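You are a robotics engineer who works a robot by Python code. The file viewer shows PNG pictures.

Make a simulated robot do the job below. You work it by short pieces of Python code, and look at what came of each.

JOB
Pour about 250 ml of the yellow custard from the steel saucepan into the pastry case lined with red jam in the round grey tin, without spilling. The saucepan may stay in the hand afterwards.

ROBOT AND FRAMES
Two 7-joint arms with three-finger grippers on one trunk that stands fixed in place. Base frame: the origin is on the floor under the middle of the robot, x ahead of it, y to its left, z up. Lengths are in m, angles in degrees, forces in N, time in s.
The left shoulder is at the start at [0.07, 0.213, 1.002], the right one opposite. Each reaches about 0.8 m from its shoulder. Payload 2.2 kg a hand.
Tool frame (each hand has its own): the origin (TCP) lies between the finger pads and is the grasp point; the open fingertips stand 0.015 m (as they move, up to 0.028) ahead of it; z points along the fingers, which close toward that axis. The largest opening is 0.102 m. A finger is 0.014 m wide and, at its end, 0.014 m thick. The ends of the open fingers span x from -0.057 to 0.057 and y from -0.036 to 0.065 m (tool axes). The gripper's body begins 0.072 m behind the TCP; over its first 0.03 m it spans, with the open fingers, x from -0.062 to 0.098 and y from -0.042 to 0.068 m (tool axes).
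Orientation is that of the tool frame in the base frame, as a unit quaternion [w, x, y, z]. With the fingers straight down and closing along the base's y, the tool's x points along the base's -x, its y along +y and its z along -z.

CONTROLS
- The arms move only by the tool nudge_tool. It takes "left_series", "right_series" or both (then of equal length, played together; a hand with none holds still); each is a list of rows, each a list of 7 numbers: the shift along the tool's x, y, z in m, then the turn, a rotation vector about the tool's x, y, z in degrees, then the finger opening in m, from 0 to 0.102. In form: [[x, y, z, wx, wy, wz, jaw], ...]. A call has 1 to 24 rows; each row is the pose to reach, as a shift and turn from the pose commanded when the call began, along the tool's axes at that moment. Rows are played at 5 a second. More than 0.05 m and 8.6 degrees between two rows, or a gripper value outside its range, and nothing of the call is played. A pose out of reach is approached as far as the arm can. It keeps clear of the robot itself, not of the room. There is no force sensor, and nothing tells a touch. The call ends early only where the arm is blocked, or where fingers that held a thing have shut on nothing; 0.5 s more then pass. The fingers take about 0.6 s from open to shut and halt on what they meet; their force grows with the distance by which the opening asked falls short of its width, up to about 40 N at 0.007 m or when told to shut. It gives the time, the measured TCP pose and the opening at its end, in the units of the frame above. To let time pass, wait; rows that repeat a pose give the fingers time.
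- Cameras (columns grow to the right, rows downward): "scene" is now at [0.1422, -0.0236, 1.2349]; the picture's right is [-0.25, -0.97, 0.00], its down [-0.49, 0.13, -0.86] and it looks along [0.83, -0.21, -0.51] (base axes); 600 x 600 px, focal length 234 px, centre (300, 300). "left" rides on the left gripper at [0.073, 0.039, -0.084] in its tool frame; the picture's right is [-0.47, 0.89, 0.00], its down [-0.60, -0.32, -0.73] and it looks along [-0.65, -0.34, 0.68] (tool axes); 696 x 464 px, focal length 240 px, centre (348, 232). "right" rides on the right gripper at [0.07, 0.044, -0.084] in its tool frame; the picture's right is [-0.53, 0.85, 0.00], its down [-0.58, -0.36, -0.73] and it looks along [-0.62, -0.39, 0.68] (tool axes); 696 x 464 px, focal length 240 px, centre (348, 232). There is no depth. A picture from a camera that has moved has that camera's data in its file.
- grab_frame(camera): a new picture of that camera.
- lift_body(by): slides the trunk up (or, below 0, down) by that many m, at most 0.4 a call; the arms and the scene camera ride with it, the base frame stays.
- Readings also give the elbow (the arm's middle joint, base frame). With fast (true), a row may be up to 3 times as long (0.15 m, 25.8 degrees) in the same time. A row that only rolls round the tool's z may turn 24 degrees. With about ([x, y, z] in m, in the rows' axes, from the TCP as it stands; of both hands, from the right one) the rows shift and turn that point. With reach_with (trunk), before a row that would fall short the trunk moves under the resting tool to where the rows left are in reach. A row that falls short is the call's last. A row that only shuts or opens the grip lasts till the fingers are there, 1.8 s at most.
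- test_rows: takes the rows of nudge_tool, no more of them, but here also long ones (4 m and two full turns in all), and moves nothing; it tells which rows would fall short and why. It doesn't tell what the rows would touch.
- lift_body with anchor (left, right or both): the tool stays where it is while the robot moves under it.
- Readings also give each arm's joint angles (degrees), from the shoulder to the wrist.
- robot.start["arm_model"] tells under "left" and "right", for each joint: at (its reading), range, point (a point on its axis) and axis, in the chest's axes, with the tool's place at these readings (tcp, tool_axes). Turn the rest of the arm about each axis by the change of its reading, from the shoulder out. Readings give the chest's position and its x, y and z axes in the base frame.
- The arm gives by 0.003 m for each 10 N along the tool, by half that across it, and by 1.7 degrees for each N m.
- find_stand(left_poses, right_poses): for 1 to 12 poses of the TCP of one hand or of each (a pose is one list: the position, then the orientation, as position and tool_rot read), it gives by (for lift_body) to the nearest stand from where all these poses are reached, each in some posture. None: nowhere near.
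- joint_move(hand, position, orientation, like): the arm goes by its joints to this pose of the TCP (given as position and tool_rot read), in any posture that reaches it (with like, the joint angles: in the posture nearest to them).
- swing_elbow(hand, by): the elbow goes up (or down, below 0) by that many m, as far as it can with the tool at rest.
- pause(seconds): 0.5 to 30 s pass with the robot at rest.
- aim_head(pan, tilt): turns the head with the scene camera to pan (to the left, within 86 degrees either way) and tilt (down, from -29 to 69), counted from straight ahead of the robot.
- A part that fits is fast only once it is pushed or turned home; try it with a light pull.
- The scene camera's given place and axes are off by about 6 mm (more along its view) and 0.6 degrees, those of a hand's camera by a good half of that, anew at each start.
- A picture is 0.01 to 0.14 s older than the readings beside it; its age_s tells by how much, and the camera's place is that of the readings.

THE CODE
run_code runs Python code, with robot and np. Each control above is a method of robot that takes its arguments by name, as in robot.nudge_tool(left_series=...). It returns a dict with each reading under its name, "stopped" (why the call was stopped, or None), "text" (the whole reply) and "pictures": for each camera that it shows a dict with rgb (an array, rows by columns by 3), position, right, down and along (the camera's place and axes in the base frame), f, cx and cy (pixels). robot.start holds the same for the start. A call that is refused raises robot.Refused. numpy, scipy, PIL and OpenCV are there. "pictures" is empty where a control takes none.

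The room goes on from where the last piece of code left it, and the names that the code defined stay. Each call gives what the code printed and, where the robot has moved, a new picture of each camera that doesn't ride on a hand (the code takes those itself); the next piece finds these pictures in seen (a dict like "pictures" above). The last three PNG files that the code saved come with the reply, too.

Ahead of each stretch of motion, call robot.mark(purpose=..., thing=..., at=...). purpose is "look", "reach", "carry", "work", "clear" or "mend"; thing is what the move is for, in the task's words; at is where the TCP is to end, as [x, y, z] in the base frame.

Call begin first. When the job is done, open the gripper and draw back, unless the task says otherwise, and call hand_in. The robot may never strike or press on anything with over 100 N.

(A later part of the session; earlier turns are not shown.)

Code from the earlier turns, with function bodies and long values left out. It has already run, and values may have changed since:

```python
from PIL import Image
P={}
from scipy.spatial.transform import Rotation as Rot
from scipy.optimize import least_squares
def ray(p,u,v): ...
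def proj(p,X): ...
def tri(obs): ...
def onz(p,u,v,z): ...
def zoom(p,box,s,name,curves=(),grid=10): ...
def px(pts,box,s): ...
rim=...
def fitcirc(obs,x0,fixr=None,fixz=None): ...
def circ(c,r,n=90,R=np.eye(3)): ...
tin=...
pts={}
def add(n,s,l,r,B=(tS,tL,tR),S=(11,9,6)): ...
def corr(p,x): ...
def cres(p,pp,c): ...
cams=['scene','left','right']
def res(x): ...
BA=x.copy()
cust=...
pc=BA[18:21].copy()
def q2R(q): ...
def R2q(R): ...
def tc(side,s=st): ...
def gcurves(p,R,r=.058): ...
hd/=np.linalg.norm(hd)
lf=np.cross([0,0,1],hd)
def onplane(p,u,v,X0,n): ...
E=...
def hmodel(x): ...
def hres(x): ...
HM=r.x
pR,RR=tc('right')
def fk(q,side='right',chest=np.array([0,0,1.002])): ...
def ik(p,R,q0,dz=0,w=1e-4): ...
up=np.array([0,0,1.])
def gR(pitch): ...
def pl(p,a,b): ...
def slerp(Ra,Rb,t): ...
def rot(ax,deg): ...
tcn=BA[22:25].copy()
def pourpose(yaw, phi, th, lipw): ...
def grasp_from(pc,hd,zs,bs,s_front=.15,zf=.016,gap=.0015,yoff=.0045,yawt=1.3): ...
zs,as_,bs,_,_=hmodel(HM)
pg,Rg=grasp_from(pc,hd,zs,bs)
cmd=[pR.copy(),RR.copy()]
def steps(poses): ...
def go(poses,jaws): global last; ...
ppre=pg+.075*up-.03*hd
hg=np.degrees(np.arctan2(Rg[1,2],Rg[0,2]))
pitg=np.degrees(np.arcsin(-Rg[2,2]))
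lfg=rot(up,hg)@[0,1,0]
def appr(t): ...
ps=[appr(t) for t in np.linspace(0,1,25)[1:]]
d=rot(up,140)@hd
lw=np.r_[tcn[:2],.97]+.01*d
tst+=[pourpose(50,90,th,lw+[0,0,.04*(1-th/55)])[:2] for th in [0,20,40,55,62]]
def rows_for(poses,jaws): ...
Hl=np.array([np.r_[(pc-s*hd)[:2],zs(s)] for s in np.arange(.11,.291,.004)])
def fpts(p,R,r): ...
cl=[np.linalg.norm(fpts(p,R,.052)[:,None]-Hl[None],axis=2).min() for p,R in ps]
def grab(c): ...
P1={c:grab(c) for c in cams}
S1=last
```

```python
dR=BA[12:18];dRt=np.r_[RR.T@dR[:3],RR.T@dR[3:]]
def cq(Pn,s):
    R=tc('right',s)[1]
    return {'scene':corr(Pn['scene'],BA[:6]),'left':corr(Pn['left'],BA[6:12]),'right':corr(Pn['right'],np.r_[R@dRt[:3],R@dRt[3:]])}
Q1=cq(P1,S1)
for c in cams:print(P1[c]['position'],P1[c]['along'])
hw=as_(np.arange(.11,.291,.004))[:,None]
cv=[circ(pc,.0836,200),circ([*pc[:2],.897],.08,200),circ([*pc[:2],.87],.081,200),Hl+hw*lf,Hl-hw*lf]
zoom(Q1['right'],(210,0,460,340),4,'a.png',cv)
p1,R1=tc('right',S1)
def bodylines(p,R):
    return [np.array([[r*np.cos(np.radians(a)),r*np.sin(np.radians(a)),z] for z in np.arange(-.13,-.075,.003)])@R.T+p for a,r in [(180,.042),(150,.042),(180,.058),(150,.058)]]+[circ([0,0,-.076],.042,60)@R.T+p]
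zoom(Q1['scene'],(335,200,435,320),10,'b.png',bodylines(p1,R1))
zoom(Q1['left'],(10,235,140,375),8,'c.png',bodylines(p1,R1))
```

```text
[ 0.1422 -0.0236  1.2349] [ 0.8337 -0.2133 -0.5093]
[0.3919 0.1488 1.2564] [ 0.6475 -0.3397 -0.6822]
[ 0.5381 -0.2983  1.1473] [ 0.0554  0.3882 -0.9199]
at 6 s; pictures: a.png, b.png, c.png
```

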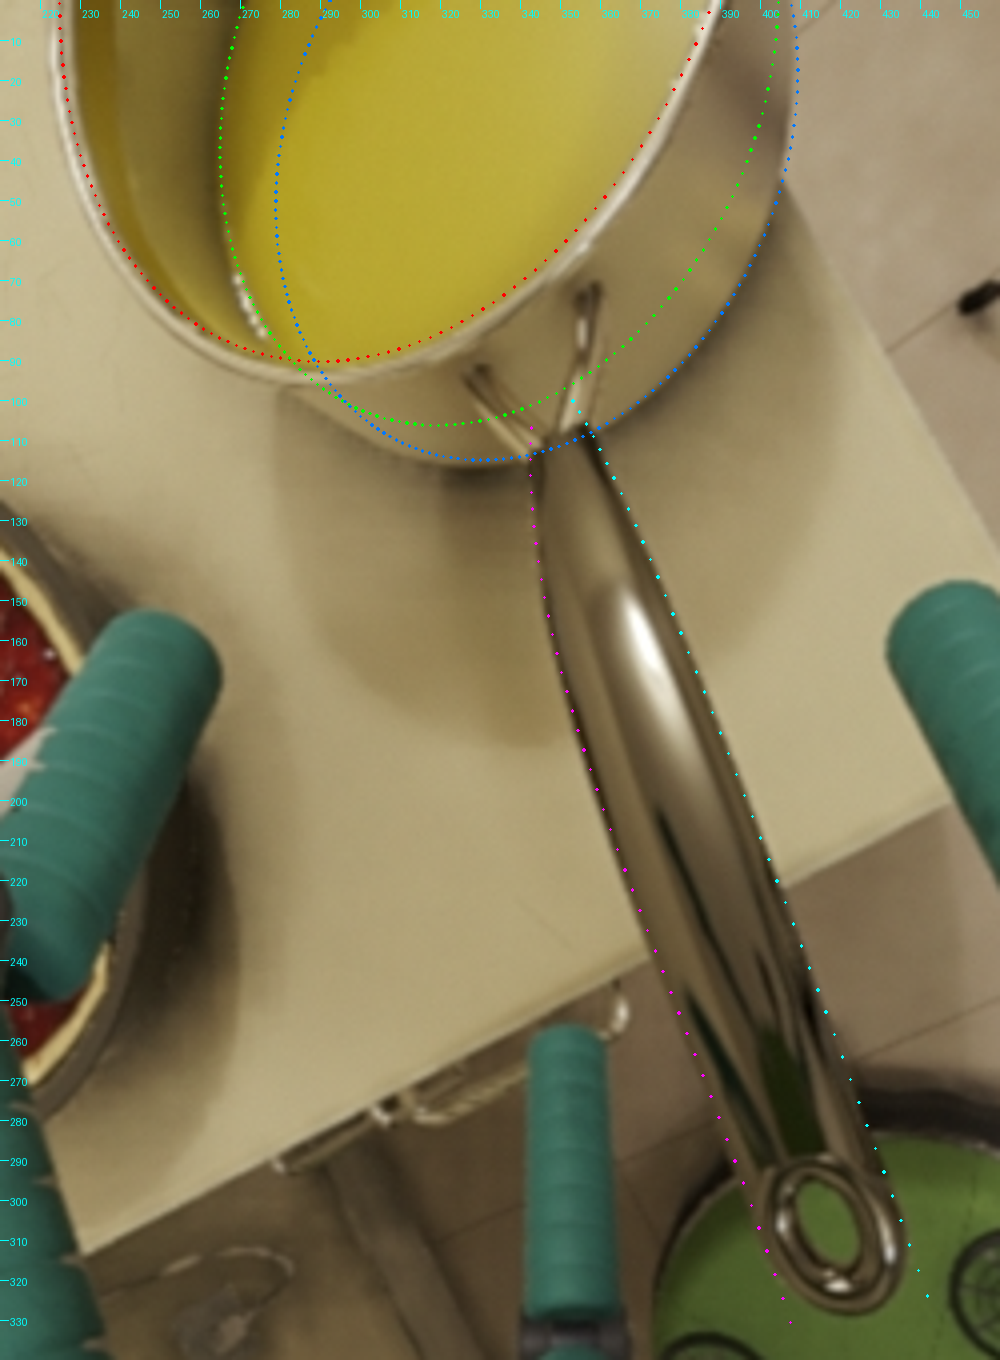

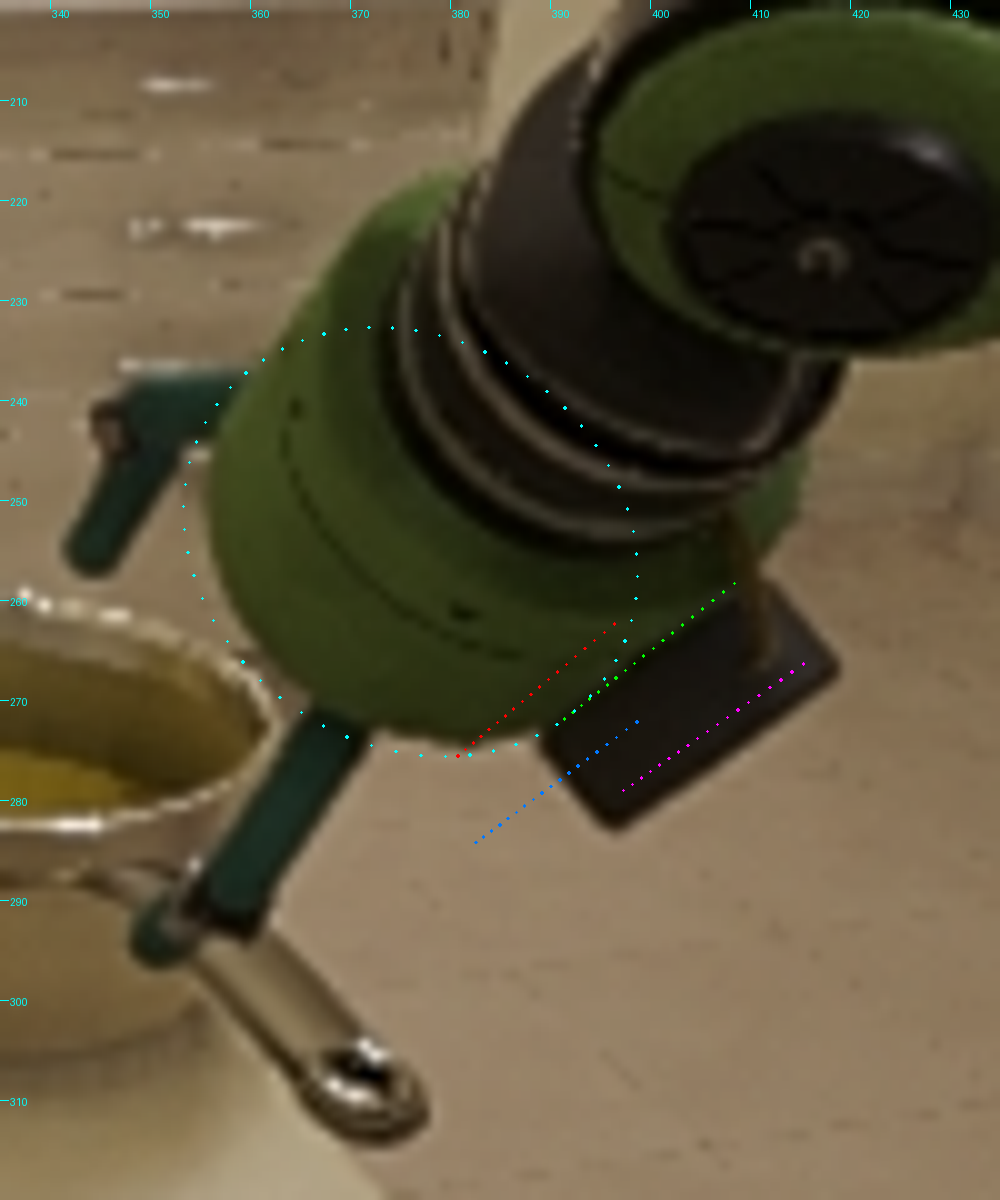

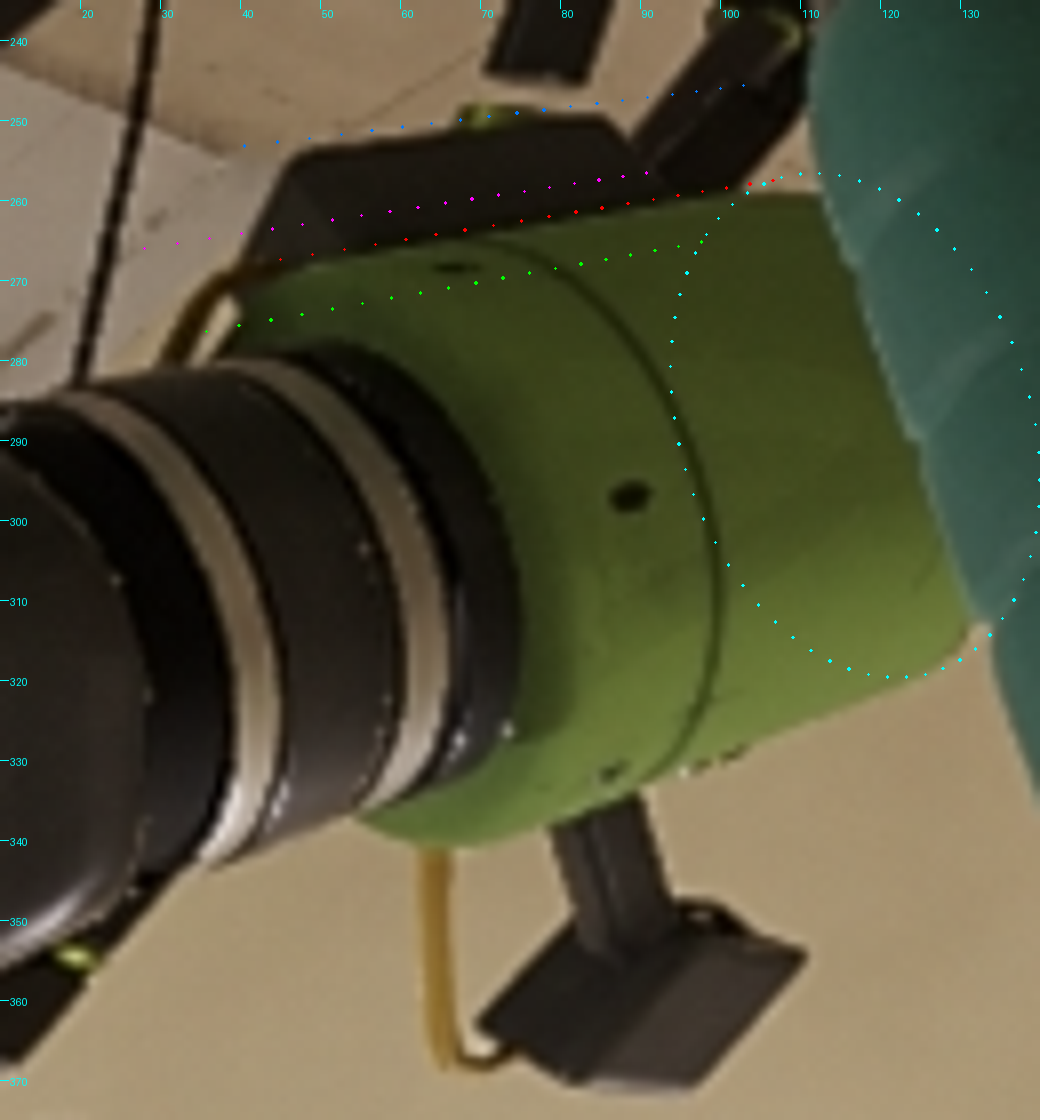

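```python
b1=(210,0,460,340)
V={'scene':P['scene'],'left':P['left'],'right':P['right'],'r1':P1['right']}
rim['r1']=px([(54,40),(64,120),(92,215),(135,290),(200,347),(270,374),(330,375),(400,362),(470,332),(530,292),(585,245),(635,178),(680,100),(715,20)],b1,4)
tin['r1']=px([(350,223),(300,242),(268,285),(249,370),(256,450),(285,520),(400,234),(445,270)],(0,0),2)
pts['hole']['r1']=px([828,1224],b1,4);pts['root']['r1']=px([555,438],b1,4);pts['plug']['r1']=px([1128,576],(0,0),2)
pts['B']['r1']=px([343,395],(0,0),2)
pts['foot']={'scene':np.array([160+108/6,200+418/6]),'left':np.array([972/2,533/2]),'right':np.array([1332/2,428/2]),'r1':np.array([137/2,221/2])}
cust['r1']=px([(240,10),(228,60),(221,120),(221,180),(228,240)],b1,4)
names=list(pts)
def getQ(x):
    return {'scene':corr(V['scene'],x[:6]),'left':corr(V['left'],x[6:12]),'right':corr(corr(V['right'],np.r_[RR@x[12:15],RR@x[15:18]]),x[-12:-6]),'r1':corr(corr(V['r1'],np.r_[R1@x[12:15],R1@x[15:18]]),x[-6:])}
def res(x):
    o=[];Q=getQ(x)
    for i in range(3):
        k=1 if i==0 else .55
        o+=list(x[6*i:6*i+3]/(.004*k))+list(x[6*i+3:6*i+6]/(np.radians(.4)*k))
    o+=list(x[-12:]/np.tile([.0005]*3+[.002]*3,2))
    for c in V:
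        o+=list(np.array(cres(Q[c],rim[c],x[18:22]))/.5)+list(np.array(cres(Q[c],tin[c],x[22:26]))/.7)
    for j,n in enumerate(names):
        for c,q in pts[n].items(): o+=list((proj(Q[c],x[26+3*j:29+3*j])[0]-q)/(1.2 if n in('hole','root') else .6))
    return np.array(o)
r=least_squares(res,np.r_[BA[:12],dRt,BA[18:],1.05,.228,.875,np.zeros(12)],x_scale=.01,loss='soft_l1');x=r.x;BA2=x.copy()
print(res(x).std());print(x[:18].reshape(3,6),x[-12:]);print('rim',x[18:22],'tin',x[22:26])
for j,n in enumerate(names):print(n,x[26+3*j:29+3*j])
Q=getQ(x);pc=x[18:21].copy();Rrim=x[21];tcn=x[22:25].copy();BA[:12]=x[:12];dRt=x[12:18].copy()
print('cust',fitcirc([(Q[c],cust[c]) for c in V],[.76,-.28,.9,.08]))
rr=least_squares(lambda z:np.concatenate([cres(Q[c],cust[c],[pc[0],pc[1],z[0],z[1]]) for c in V]),[.9,.08],x_scale=.01);print(rr.x,rr.fun.std())
hole=x[26+3*names.index('hole'):][:3]
hd=np.r_[(pc-hole)[:2],0];hd/=np.linalg.norm(hd);lf=np.cross(up,hd)
E['r1']=[px([(530,480),(538,570),(560,690),(595,810),(640,925),(690,1040),(735,1145),(760,1210)],b1,4),px([(600,455),(640,545),(685,655),(730,770),(780,895),(830,1030),(875,1150)],b1,4)]
r=least_squares(hres,HM,x_scale=.001);HM=r.x;print(HM,np.std(r.fun))
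zs,as_,bs,_,_=hmodel(HM)
pg2,Rg2=grasp_from(pc+HM[15]*lf,hd,zs,bs);print(pg2,pg2-pg,np.degrees(Rot.from_matrix(Rg2@Rg.T).as_rotvec()))
zoom(Q['r1'],(215,0,415,125),7,'a.png',[circ(pc,Rrim,200),circ([*pc[:2],rr.x[0]],rr.x[1],200),circ([*pc[:2],.87],.081,200)])
```

```text
9.990263333594074
[[ 0.005   0.0026  0.0052 -0.0074  0.0112  0.0033]
 [-0.0004 -0.0079 -0.0007 -0.0026  0.0055 -0.0041]
 [-0.0005 -0.0023 -0.0002 -0.0039  0.0077 -0.0046]] [-0.0001 -0.      0.0003 -0.0001 -0.0008  0.002   0.0001  0.0001 -0.0003 -0.0004 -0.003  -0.0012]
rim [ 0.7451 -0.2797  0.9577  0.0815] tin [0.7047 0.0112 0.9187 0.1254]
A [0.6819 0.0333 0.8879]
B [0.7445 0.055  0.8883]
C [0.7161 0.0698 0.8862]
D [0.7935 0.0596 0.9039]
E [ 0.81   -0.0013  0.9109]
F [0.748  0.106  0.9097]
hole [ 0.4842 -0.2507  0.9918]
root [ 0.6371 -0.2676  0.9564]
plug [ 0.3396 -0.4428  0.0702]
foot [1.0327 0.2171 0.8837]
cust (array([ 0.7442, -0.2798,  0.9065,  0.0782]), np.float64(0.0015177235624978906))
[0.9077 0.0767] 0.431693495854021
Traceback (most recent call last):
  File "code14", line 33, in <module>
    r=least_squares(hres,HM,x_scale=.001);HM=r.x;print(HM,np.std(r.fun))
  File "code7", line 22, in hres
    y=(X-pc)@lf-y0-y1*(s-.2);rr=np.hypot(y/a(s),(X[:,2]-z(s))/b(s));i=rr.argmin()
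                                                                      ~~~~~~~~~^^
ValueError: attempt to get argmin of an empty sequence
at 6 s; pictures: none, as the robot has not moved
```

```python
def show(x):
    Q=getQ(x)
    for c in V:print(c,'rim',np.round(cres(Q[c],rim[c],x[18:22]),1),'\n   tin',np.round(cres(Q[c],tin[c],x[22:26]),1))
    for j,n in enumerate(names):print(n,x[26+3*j:29+3*j],{c:np.round(proj(Q[c],x[26+3*j:29+3*j])[0]-q,1).tolist() for c,q in pts[n].items()})
show(BA2);print(r.cost,r.nfev,r.status)
```

```text
scene rim [ 0.2  1.1 -0.1 -0.1 -0.4 -0.2 -0.1 -0.2 -0.3  0.3  0.1 -0.3 -0.4 -0.2 -0.5  0. ] 
   tin [ 0.2  0.8  0.3 -0.2 -0.2  0.1  0.8  0.1 -0.4]
left rim [ 0.2  0.3  0.5 -0.4 -0.4 -0.3  0.1 -0.3  0.1 -0.1  0.3  0.1  0.  -0.1 -0.5 -0.9 -0.6] 
   tin [-0.7 -0.3  0.2 -0.3 -0.2 -0.1  0.3  0.6  0.3 -0.7 -1.3 -0.6  0.3  0.2  0.7  0.3]
right rim [ 0.1 -0.   0.3 -0.3 -0.2 -0.6 -0.1  0.8 -0.1 -0.1  0.6  0.2  0.  -0.   0.1  0.9] 
   tin [ 2.8  1.7  0.1 -0.8 -0.3  0.8  0.  -1.9 -1.3 -0.4 -0.1  0.1]
r1 rim [-0.3  0.1  0.  -0.4 -0.3 -0.1  0.8  0.8  0.4 -0.  -1.1 -0.4  0.   0.1] 
   tin [ 0.5  0.5  0.9  1.  -0.5 -1.5 -0.8 -2.3]
A [0.6819 0.0333 0.8879] {'scene': [0.2, 0.2], 'left': [0.0, 0.2], 'right': [0.1, -0.0]}
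B [0.7445 0.055  0.8883] {'scene': [0.1, 0.1], 'left': [-0.3, 0.1], 'right': [0.3, -0.4], 'r1': [0.0, -0.5]}
C [0.7161 0.0698 0.8862] {'scene': [0.1, 0.3], 'left': [0.0, 0.2], 'right': [0.1, -0.0]}
D [0.7935 0.0596 0.9039] {'scene': [0.0, 0.2], 'left': [-0.0, 0.1], 'right': [0.1, 0.1]}
E [ 0.81   -0.0013  0.9109] {'scene': [0.0, -0.1], 'left': [-0.0, -0.1], 'right': [0.0, 0.1]}
F [0.748  0.106  0.9097] {'scene': [0.1, -0.2], 'left': [0.0, -0.4], 'right': [0.1, 0.2]}
hole [ 0.4842 -0.2507  0.9918] {'scene': [0.0, 0.7], 'right': [0.7, 0.5], 'r1': [0.2, 0.1]}
root [ 0.6371 -0.2676  0.9564] {'scene': [-0.9, 0.0], 'left': [-0.4, 0.0], 'right': [0.4, 0.1], 'r1': [0.3, -0.1]}
plug [ 0.3396 -0.4428  0.0702] {'scene': [0.5, 0.1], 'left': [-0.6, 0.3], 'right': [0.1, -0.8], 'r1': [-59.1, -62.6]}
foot [1.0327 0.2171 0.8837] {'scene': [0.4, -0.1], 'left': [0.1, 0.6], 'right': [0.5, 0.8], 'r1': [1.1, 0.2]}
254.67603938270452 14 2
at 6 s; pictures: none, as the robot has not moved
```

```python
del pts['plug']['r1']
pts['tfoot']={'left':np.array([310,31])/2,'r1':np.array([1115,506])/2}
pts['tfoot2']={'right':np.array([0,0])}
del pts['tfoot2']
names=list(pts)
def res(x):
    o=[];Q=getQ(x)
    for i in range(3):
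        k=1 if i==0 else .55
        o+=list(x[6*i:6*i+3]/(.004*k))+list(x[6*i+3:6*i+6]/(np.radians(.4)*k))
    o+=list(x[-12:]/np.tile([.0005]*3+[.002]*3,2))
    for c in V:
        o+=list(np.array(cres(Q[c],rim[c],x[18:22]))/.5)+list(np.array(cres(Q[c],tin[c],x[22:26]))/3)
    for j,n in enumerate(names):
        for c,q in pts[n].items(): o+=list((proj(Q[c],x[26+3*j:29+3*j])[0]-q)/(1 if n in('hole','root','tfoot') else .5))
    return np.array(o)
r=least_squares(res,np.r_[BA2[:-12],.1,-.55,0,np.zeros(12)],x_scale=.01);x=r.x;BA3=x.copy()
print(res(x).std(),r.cost);print(x[:18].reshape(3,6),x[-12:]);print('rim',x[18:22],'tin',x[22:26]);show(x)
sd=np.sqrt(np.diag(np.linalg.inv(r.jac.T@r.jac)));print(sd[:26])
zoom(P['right'],(300,0,696,200),4,'a.png',grid=50)
zoom(P1['right'],(0,0,300,280),5,'b.png',grid=50)
```

```text
0.6001922743922447 37.46827291900661
[[ 0.0009  0.0046  0.0036 -0.0042  0.0086  0.0042]
 [-0.0017 -0.0034 -0.0019  0.0013 -0.0002 -0.0028]
 [ 0.0027 -0.001   0.0008 -0.0051  0.0009 -0.0023]] [-0.0001  0.      0.0002 -0.0003  0.0001  0.0019  0.0002  0.0001 -0.0002 -0.0004 -0.0001 -0.0021]
rim [ 0.7521 -0.281   0.9519  0.0834] tin [0.7105 0.0156 0.9141 0.1277]
scene rim [ 0.3  1.1 -0.2 -0.1 -0.4 -0.1 -0.   0.  -0.   0.5  0.2 -0.3 -0.3 -0.2 -0.4  0.2] 
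   tin [ 0.4  1.   0.4 -0.1 -0.   0.3  1.   0.  -0.7]
left rim [ 0.6  0.4  0.4 -0.4 -0.5 -0.3  0.2 -0.1  0.3  0.1  0.3  0.   0.  -0.1 -0.3 -0.6 -0.2] 
   tin [-0.6 -0.4 -0.  -0.5 -0.4 -0.1  0.4  0.9  0.5 -0.6 -1.3 -0.6  0.3  0.4  1.   0.6]
right rim [ 0.3  0.1  0.3 -0.4 -0.3 -0.6 -0.1  0.8 -0.2 -0.3  0.3 -0.  -0.1 -0.2  0.1  1. ] 
   tin [ 2.4  1.3 -0.2 -0.9 -0.2  1.   0.2 -1.9 -1.5 -0.6 -0.3 -0.1]
r1 rim [-0.2  0.1 -0.2 -0.6 -0.5 -0.2  0.9  0.9  0.6  0.1 -1.  -0.4 -0.2 -0.3] 
   tin [ 0.8  1.2  1.6  1.2 -0.8 -2.3 -0.8 -2.4]
A [0.6872 0.038  0.8825] {'scene': [0.1, 0.1], 'left': [0.0, 0.2], 'right': [0.0, -0.1]}
B [0.7505 0.06   0.8834] {'scene': [0.0, 0.0], 'left': [-0.5, 0.1], 'right': [0.3, -0.6], 'r1': [-0.1, -0.6]}
C [0.722  0.075  0.8809] {'scene': [0.0, 0.2], 'left': [0.0, 0.3], 'right': [0.0, -0.1]}
D [0.8009 0.0647 0.8991] {'scene': [-0.0, 0.1], 'left': [-0.0, 0.1], 'right': [-0.0, -0.0]}
E [0.8178 0.0028 0.906 ] {'scene': [-0.1, -0.2], 'left': [0.0, -0.1], 'right': [-0.1, -0.0]}
F [0.7544 0.1117 0.9051] {'scene': [0.0, -0.3], 'left': [0.0, -0.4], 'right': [-0.0, 0.1]}
hole [ 0.4839 -0.2502  0.9884] {'scene': [0.3, 0.6], 'right': [0.5, 0.4], 'r1': [0.1, 0.1]}
root [ 0.6419 -0.2682  0.9504] {'scene': [-0.9, 0.1], 'left': [-0.5, 0.0], 'right': [0.3, 0.2], 'r1': [0.3, -0.1]}
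plug [ 0.3452 -0.449   0.0301] {'scene': [0.1, 0.1], 'left': [-0.1, 0.2], 'right': [0.3, -0.0]}
foot [1.0465 0.2262 0.8768] {'scene': [0.3, 0.3], 'left': [0.1, -0.1], 'right': [-0.0, -0.2], 'r1': [-0.2, -0.1]}
tfoot [ 0.1385 -0.5578  0.0137] {'left': [0.9, 0.1], 'r1': [0.7, 0.8]}
[0.002  0.0024 0.002  0.0024 0.0027 0.0033 0.0013 0.0018 0.0016 0.0022 0.002  0.0027 0.001  0.0008 0.0016 0.002  0.002  0.0026 0.002  0.0009 0.0022
 0.0005 0.0028 0.002  0.0031 0.0012]
at 6 s; pictures: a.png, b.png
```

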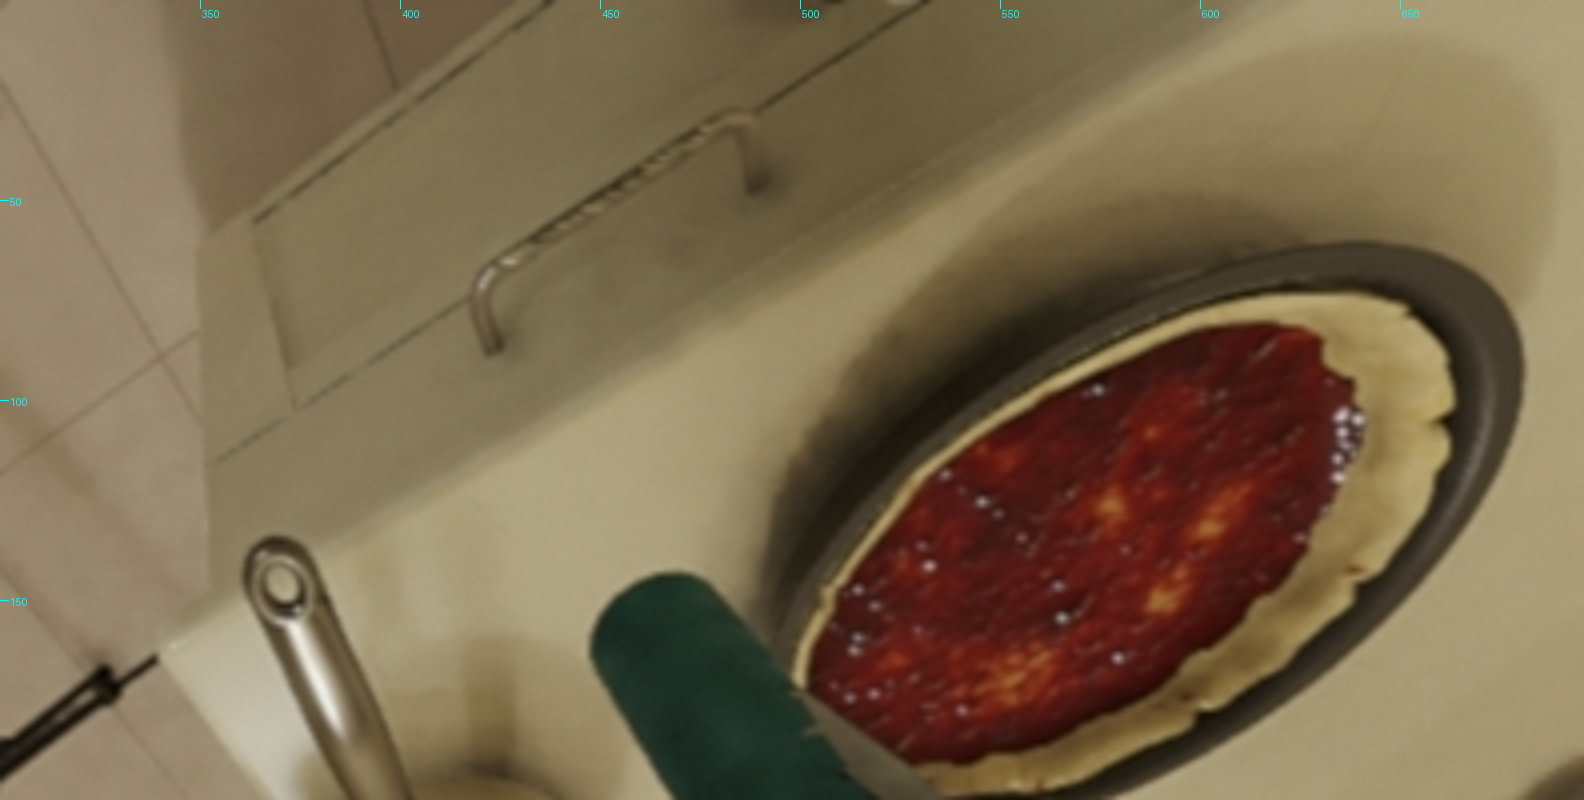

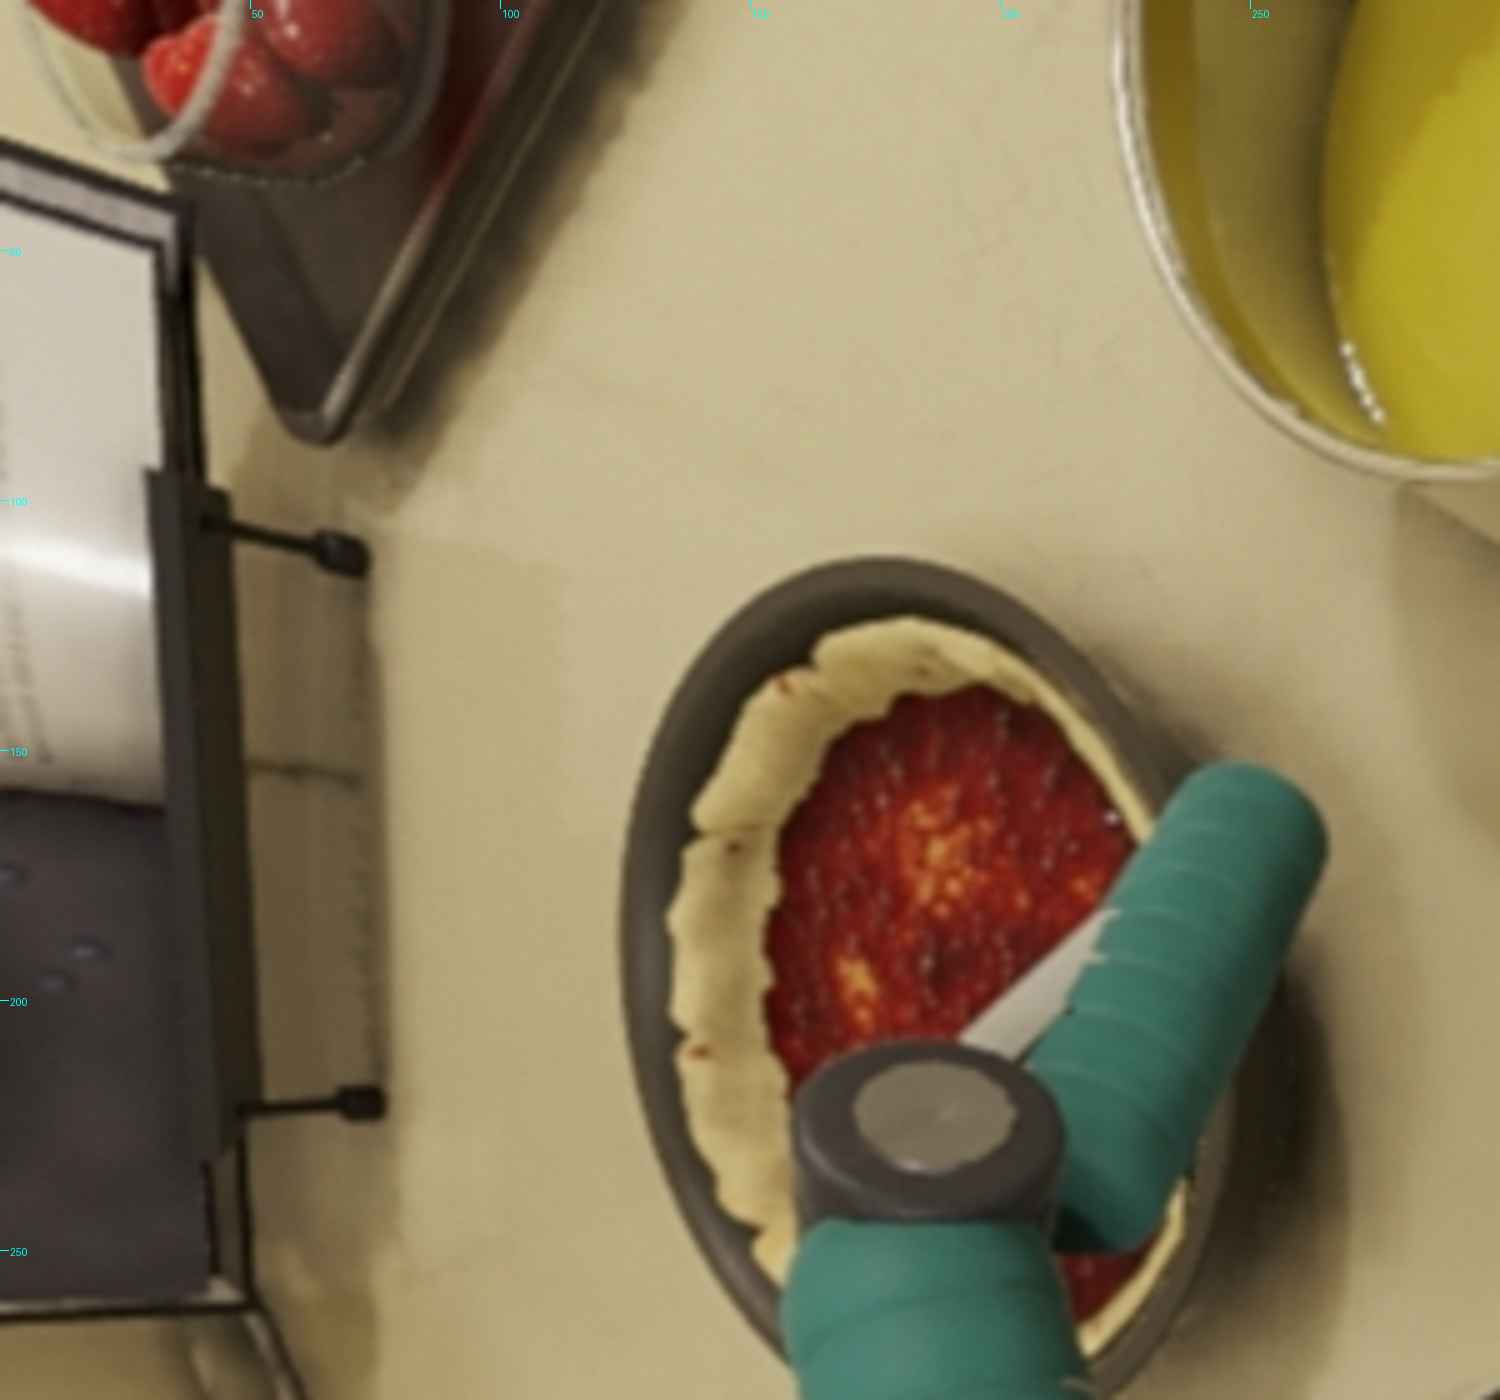

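```python
pts['D']['r1']=np.array([735,847])/5;pts['E']['r1']=np.array([783,684])/5;pts['F']['r1']=np.array([700,1051])/5;pts['B']['r1']=np.array([853,975])/5
fsil=[(330,px([(222,690),(160,815),(100,935),(108,640),(55,722)],b1,4)),(90,np.r_[px([(888,670),(945,785),(1000,885)],b1,4),np.array([(925,305),(953,348)])/2]),(210,px([(528,1060),(523,1300),(606,1060),(617,1300)],b1,4))]
def fres(Qr,r=.0509,rf=.007):
    o=[]
    for a,pp in fsil:
        c=r*np.array([np.cos(np.radians(a)),np.sin(np.radians(a))])
        for q in pp:
            O,d=ray(Qr,*q);O=R1.T@(O-p1);d=R1.T@d;n=np.array([d[1],-d[0]]);n/=np.linalg.norm(n);o.append(abs((c-O[:2])@n)-rf)
    return np.array(o)
print(fres(P1['right'])*1000)
def res2(x): return np.r_[res(x),fres(corr(V['r1'],np.r_[R1@x[12:15],R1@x[15:18]]))/.001]
r=least_squares(res2,BA3,x_scale=.01);x=r.x;BA4=x.copy()
print(r.cost,r.fun[-14:]);print(x[:18].reshape(3,6),x[-12:]);print('rim',x[18:22],'tin',x[22:26])
for j,n in enumerate(names):print(n,x[26+3*j:29+3*j])
Q=getQ(x);pc=x[18:21].copy();Rrim=x[21];tcn=x[22:25].copy();BA[:12]=x[:12];dRt=x[12:18].copy()
rr=least_squares(lambda z:np.concatenate([cres(Q[c],cust[c],[pc[0],pc[1],z[0],z[1]]) for c in V]),[.9,.08],x_scale=.01);print('custard',rr.x,rr.fun.std())
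hole=x[26+3*names.index('hole'):][:3]
hd=np.r_[(pc-hole)[:2],0];hd/=np.linalg.norm(hd);lf=np.cross(up,hd)
def hres(x):
    z,a,b,y0,y1=hmodel(x);o=[]
    for c in E:
      for e in E[c]:
        for q in e:
            O,d=ray(Q[c],*q);t=np.linspace(.1,.75,2500);X=O+t[:,None]*d
            s=-(X-pc)@hd;m=(s>.10)&(s<.29);X=X[m];s=s[m]
            y=(X-pc)@lf-y0-y1*(s-.2);rr=np.hypot(y/a(s),(X[:,2]-z(s))/b(s));i=rr.argmin()
            o.append((1-1/rr[i])*np.hypot(y[i],X[i,2]-z(s[i]))*1000*(2 if c=='r1' else 1))
    o+=list(np.diff(x[10:15]/x[5:10])*8)+list(np.diff(x[5:10])[1:]*100)
    return o
r=least_squares(hres,HM,x_scale=.001);HM=r.x;print(HM,np.std(r.fun))
zs,as_,bs,_,_=hmodel(HM)
pg2,Rg2=grasp_from(pc+HM[15]*lf,hd,zs,bs);print(pg2,pg2-pg,np.degrees(Rot.from_matrix(Rg2@Rg.T).as_rotvec()))
zoom(Q['r1'],(215,0,415,125),7,'a.png',[circ(pc,Rrim,200),circ([*pc[:2],rr.x[0]],rr.x[1],200),circ([*pc[:2],.873],.081,200)])
```

```text
[ 2.4862  1.605   0.9311 -3.5712 -3.2666 -2.1822 -2.6759 -3.3942  1.1026  1.0988 -2.9247 -2.8222  2.0396  1.9145]
44.334592822217274 [ 0.0124 -0.8683 -1.5393 -1.2574 -0.9668 -0.5998 -0.9966 -1.66   -0.0584 -0.1528 -0.6498 -0.4163 -0.1511 -0.4254]
[[ 0.0011  0.0045  0.0039 -0.0043  0.0092  0.0049]
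 [-0.0019 -0.0027 -0.0016  0.0012 -0.0001 -0.0034]
 [ 0.0019 -0.0023  0.0007 -0.0053  0.0022 -0.0032]] [ 0.      0.0004  0.      0.0011  0.      0.0026  0.0001 -0.0003 -0.     -0.0006 -0.0002 -0.0014]
rim [ 0.7509 -0.28    0.9525  0.0831] tin [0.7101 0.016  0.9141 0.1273]
A [0.6875 0.0383 0.8821]
B [0.753  0.0608 0.8823]
C [0.7223 0.0754 0.8806]
D [0.8025 0.0653 0.8974]
E [0.8178 0.003  0.9055]
F [0.7546 0.1121 0.9048]
hole [ 0.4839 -0.2499  0.9893]
root [ 0.641  -0.2674  0.9511]
plug [ 0.3447 -0.4479  0.0322]
foot [1.0446 0.2262 0.8773]
tfoot [ 0.1369 -0.5597  0.0081]
custard [0.9018 0.0778] 0.32595891647927144
[ 0.9536  0.966   0.9774  0.9822  0.9876  0.007   0.0102  0.0126  0.0122  0.0114  0.0028  0.0034  0.004   0.0047  0.0052  0.0005 -0.0032] 0.6926887315284345
pitch 46.40000000000009 heel s 0.25888512605351255 [(0.0217, np.float64(0.15), np.float64(0.016)), (0, np.float64(0.189), np.float64(-0.0175)), (-0.027, np.float64(0.229), np.float64(-0.0477))]
[ 0.5758 -0.2551  0.9663] [-0.0047  0.0017  0.0026] [-0.0363 -0.3983  0.1255]
at 6 s; pictures: a.png
```

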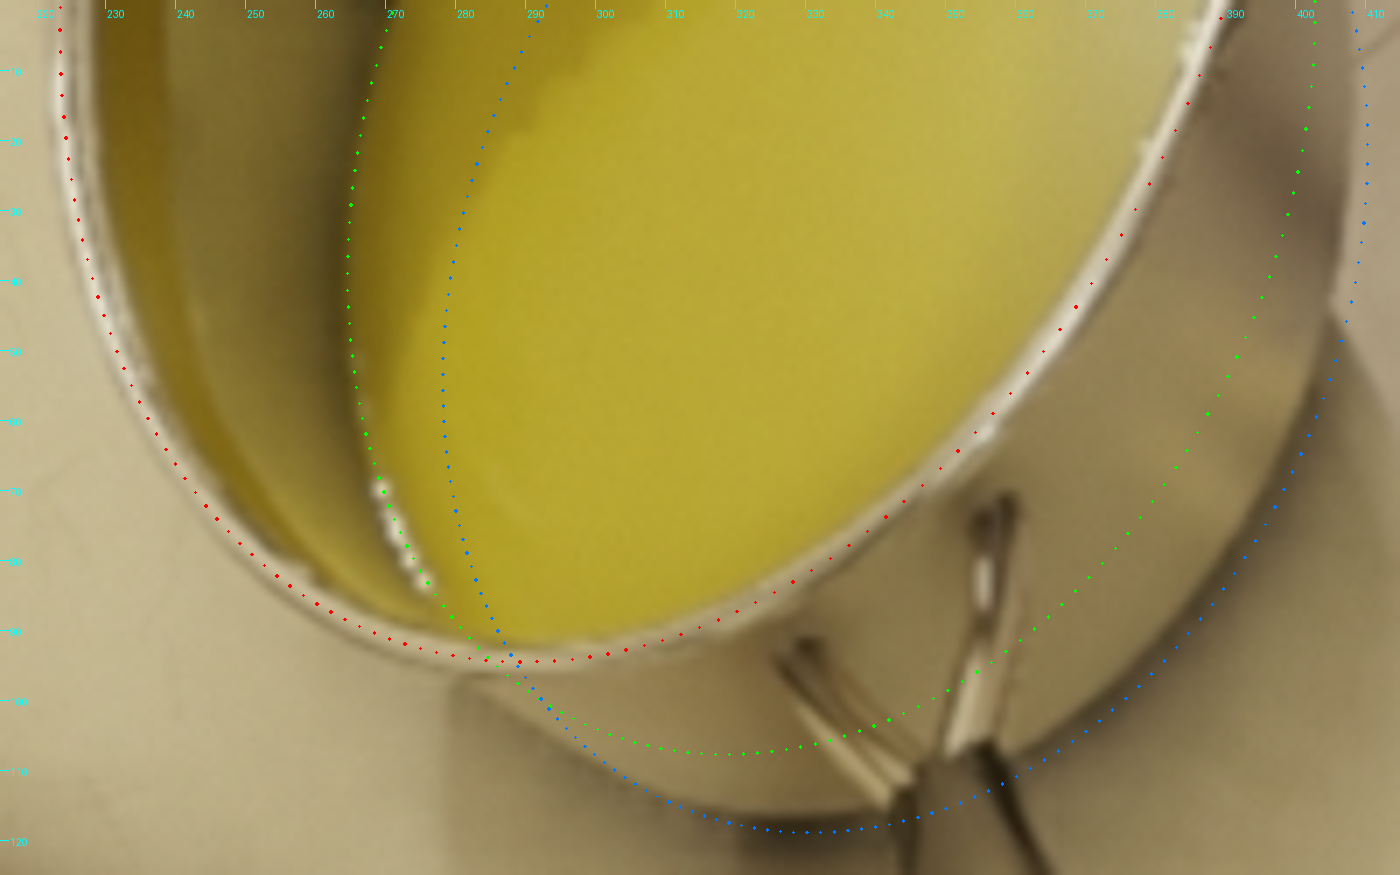

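```python
pg,Rg=pg2,Rg2
cmd[0]=cmd[0]+.7*(p1-cmd[0])
def ease(n): 
    t=np.linspace(0,1,n+1)[1:];return t*t*(3-2*t)
pa,Ra=cmd[0].copy(),cmd[1].copy()
ps=[(pa+(pg-pa)*t,slerp(Ra,Rg,t)) for t in ease(8)]
robot.mark(purpose='reach',thing='steel saucepan',at=pg.tolist())
go(ps,list(np.linspace(.088,.078,8)))
P2={c:grab(c) for c in cams};S2=last;Q2=cq(P2,S2);p2,R2=tc('right',S2)
Hl=np.array([np.r_[(pc-s*hd)[:2],zs(s)] for s in np.arange(.11,.285,.004)]);hw=as_(np.arange(.11,.285,.004))[:,None]
cv=[circ(pc,Rrim,200),circ([*pc[:2],.9018],.078,200),Hl+hw*lf,Hl-hw*lf]
zoom(Q2['right'],(0,0,696,464),2,'a.png',cv,50)
zoom(Q2['scene'],(295,240,435,345),9,'b.png',bodylines(p2,R2))
zoom(Q2['left'],(60,170,320,320),5,'c.png',cv)
```

```text
t 7.7 stopped None pos [ 0.5751 -0.257   0.967 ] err [-0.0007 -0.0019  0.0007] [-0.16  0.13  0.02] jaw 0.0757 q [135.1, 51.8, -124.7, 110.3, -103.7, 61.7, 66.2] elbow [0.2252, -0.4358, 1.1356]
at 8 s; pictures: scene, a.png, b.png, c.png
```

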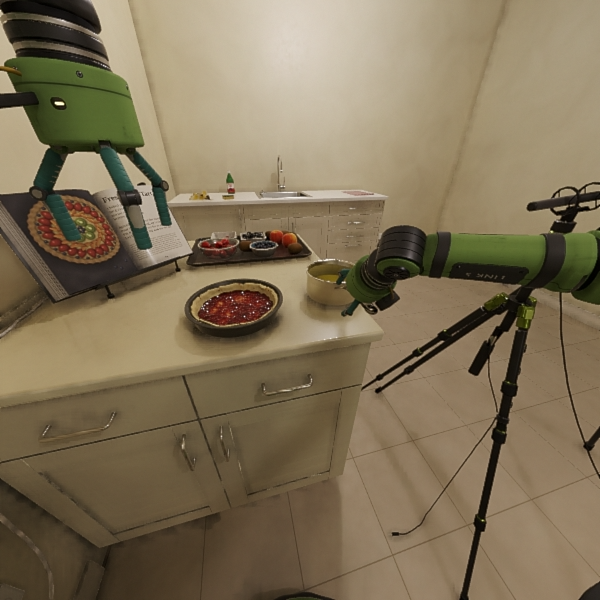

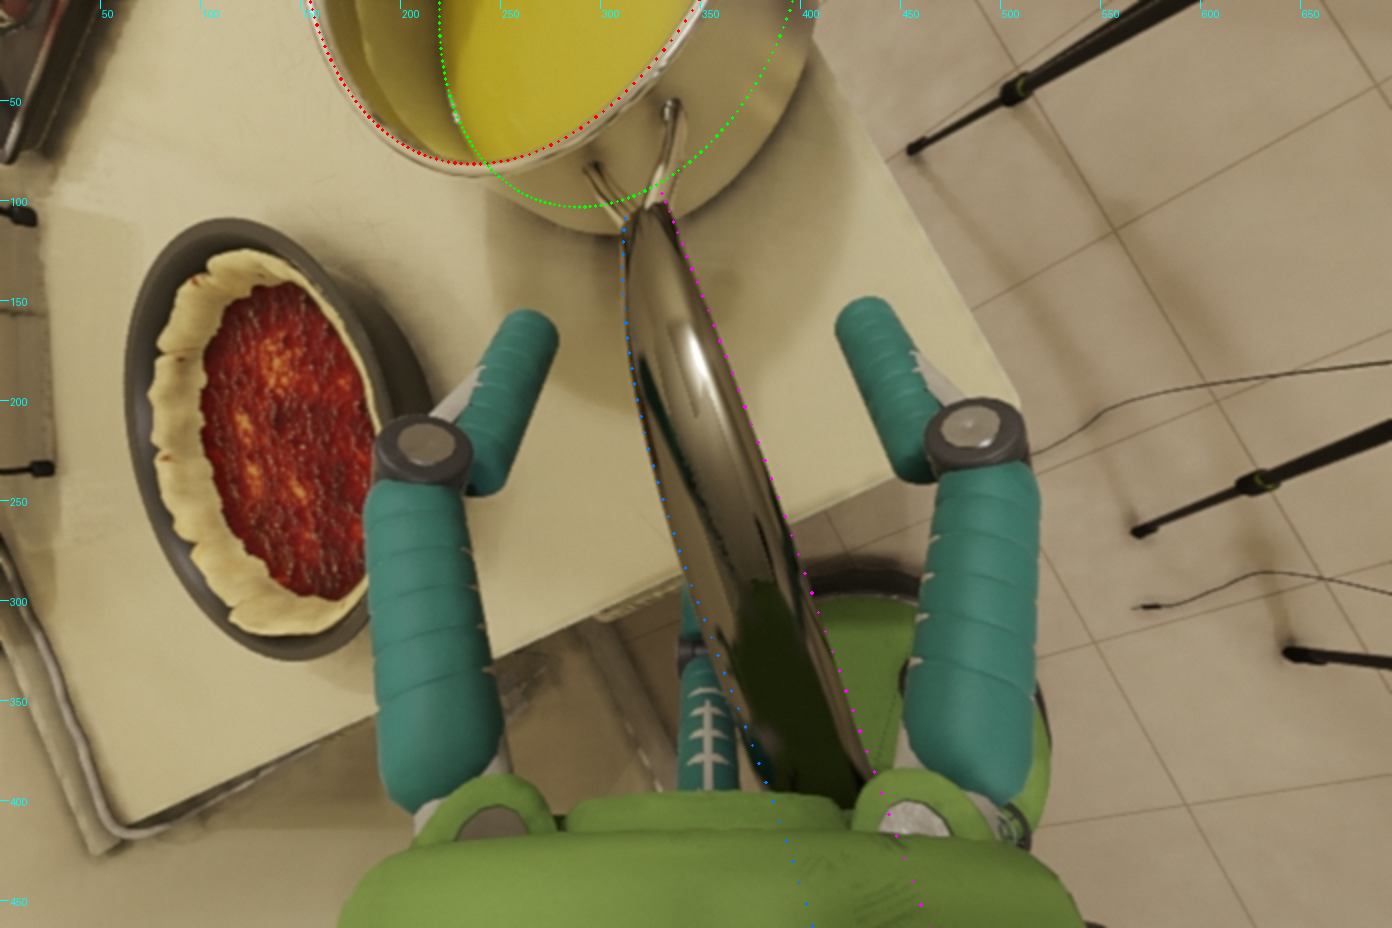

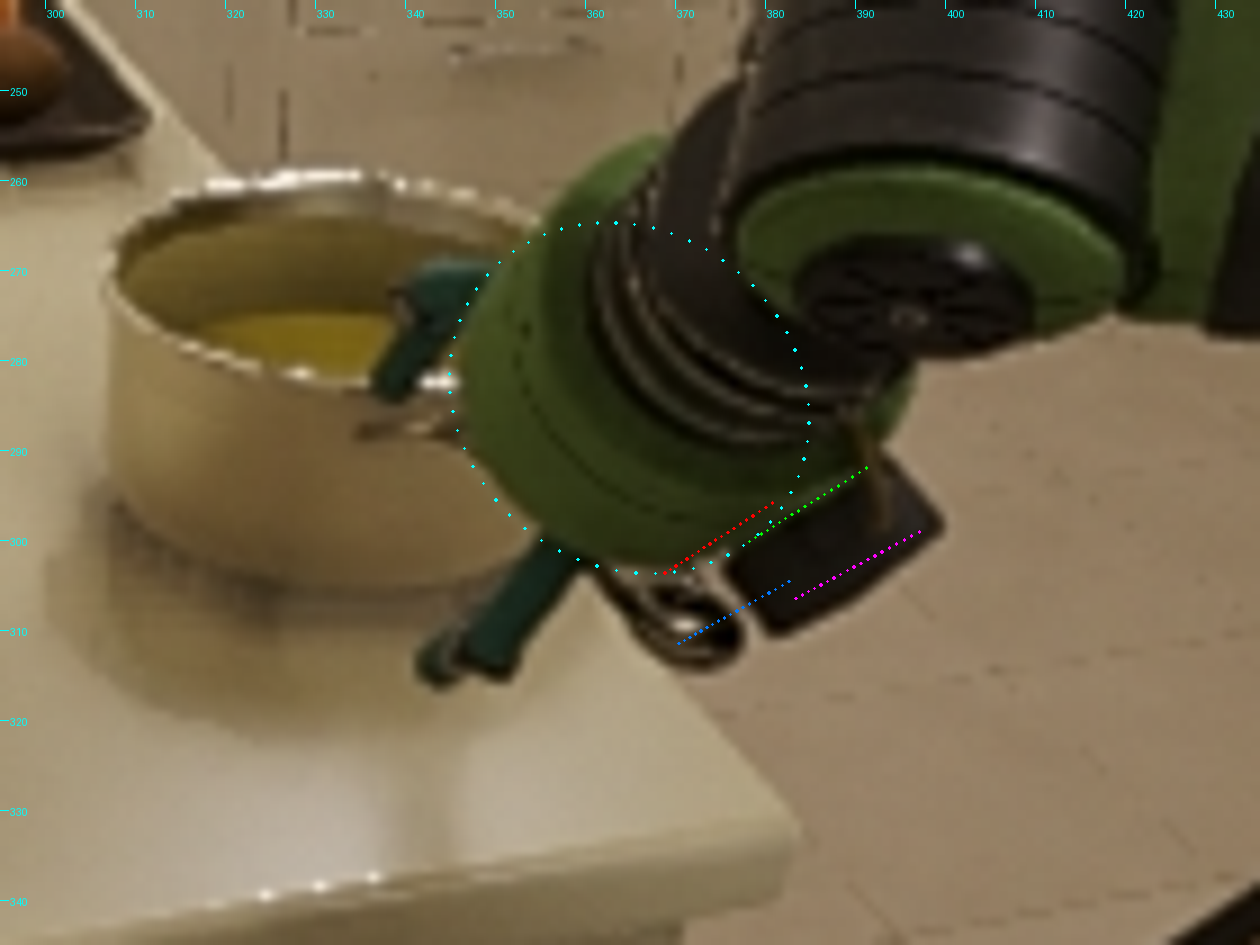

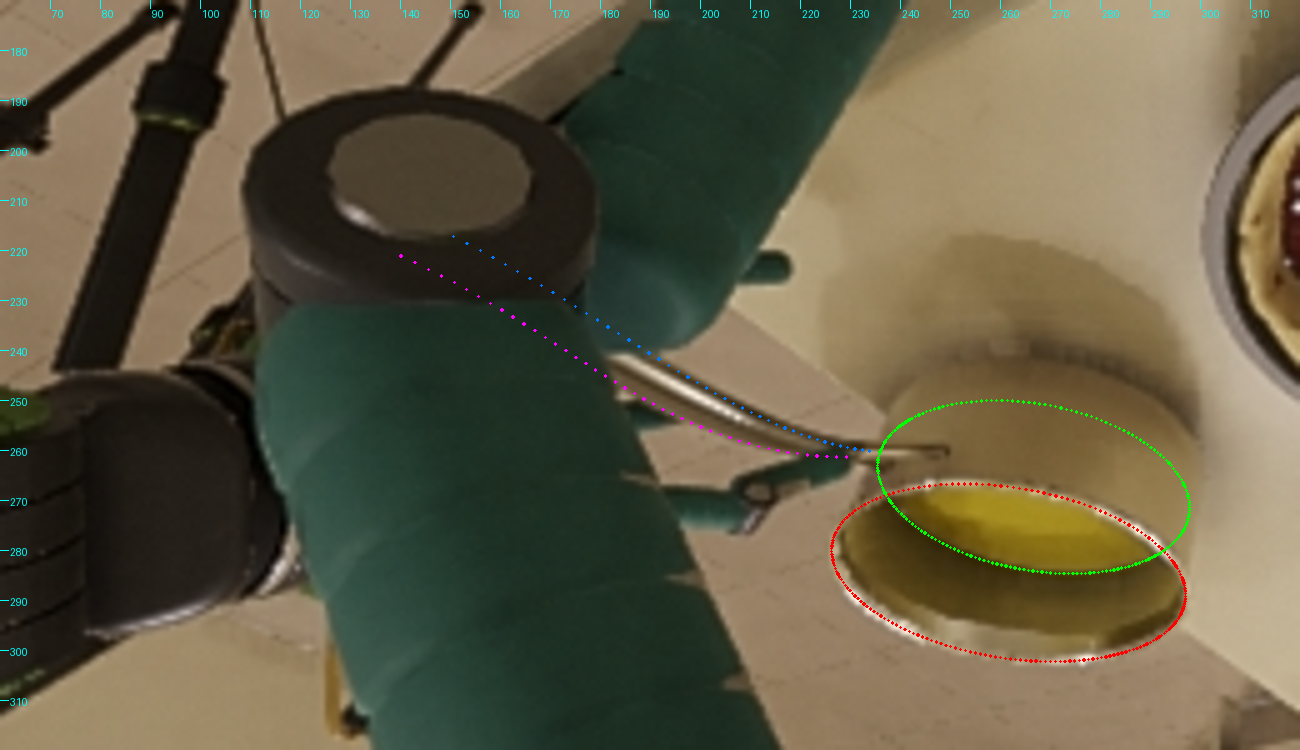

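```python
pg=pg+.0007*lf
go([(pg,Rg)]*2,[.042,0.0])
P3={c:grab(c) for c in cams};S3=last;Q3=cq(P3,S3);p3,R3=tc('right',S3)
zoom(Q3['right'],(0,0,696,464),2,'a.png',cv,50)
zoom(Q3['scene'],(295,240,435,345),9,'b.png',cv[:1])
zoom(Q3['left'],(160,200,320,320),8,'c.png',cv)
```

```text
t 9.1 stopped None pos [ 0.5759 -0.255   0.9657] err [ 0.0001 -0.0006 -0.0006] [ 0.05 -0.24  0.36] jaw 0.0307 q [135.0, 51.9, -124.6, 110.4, -103.9, 61.3, 66.1] elbow [0.2252, -0.4358, 1.1356]
at 9 s; pictures: scene, a.png, b.png, c.png
```

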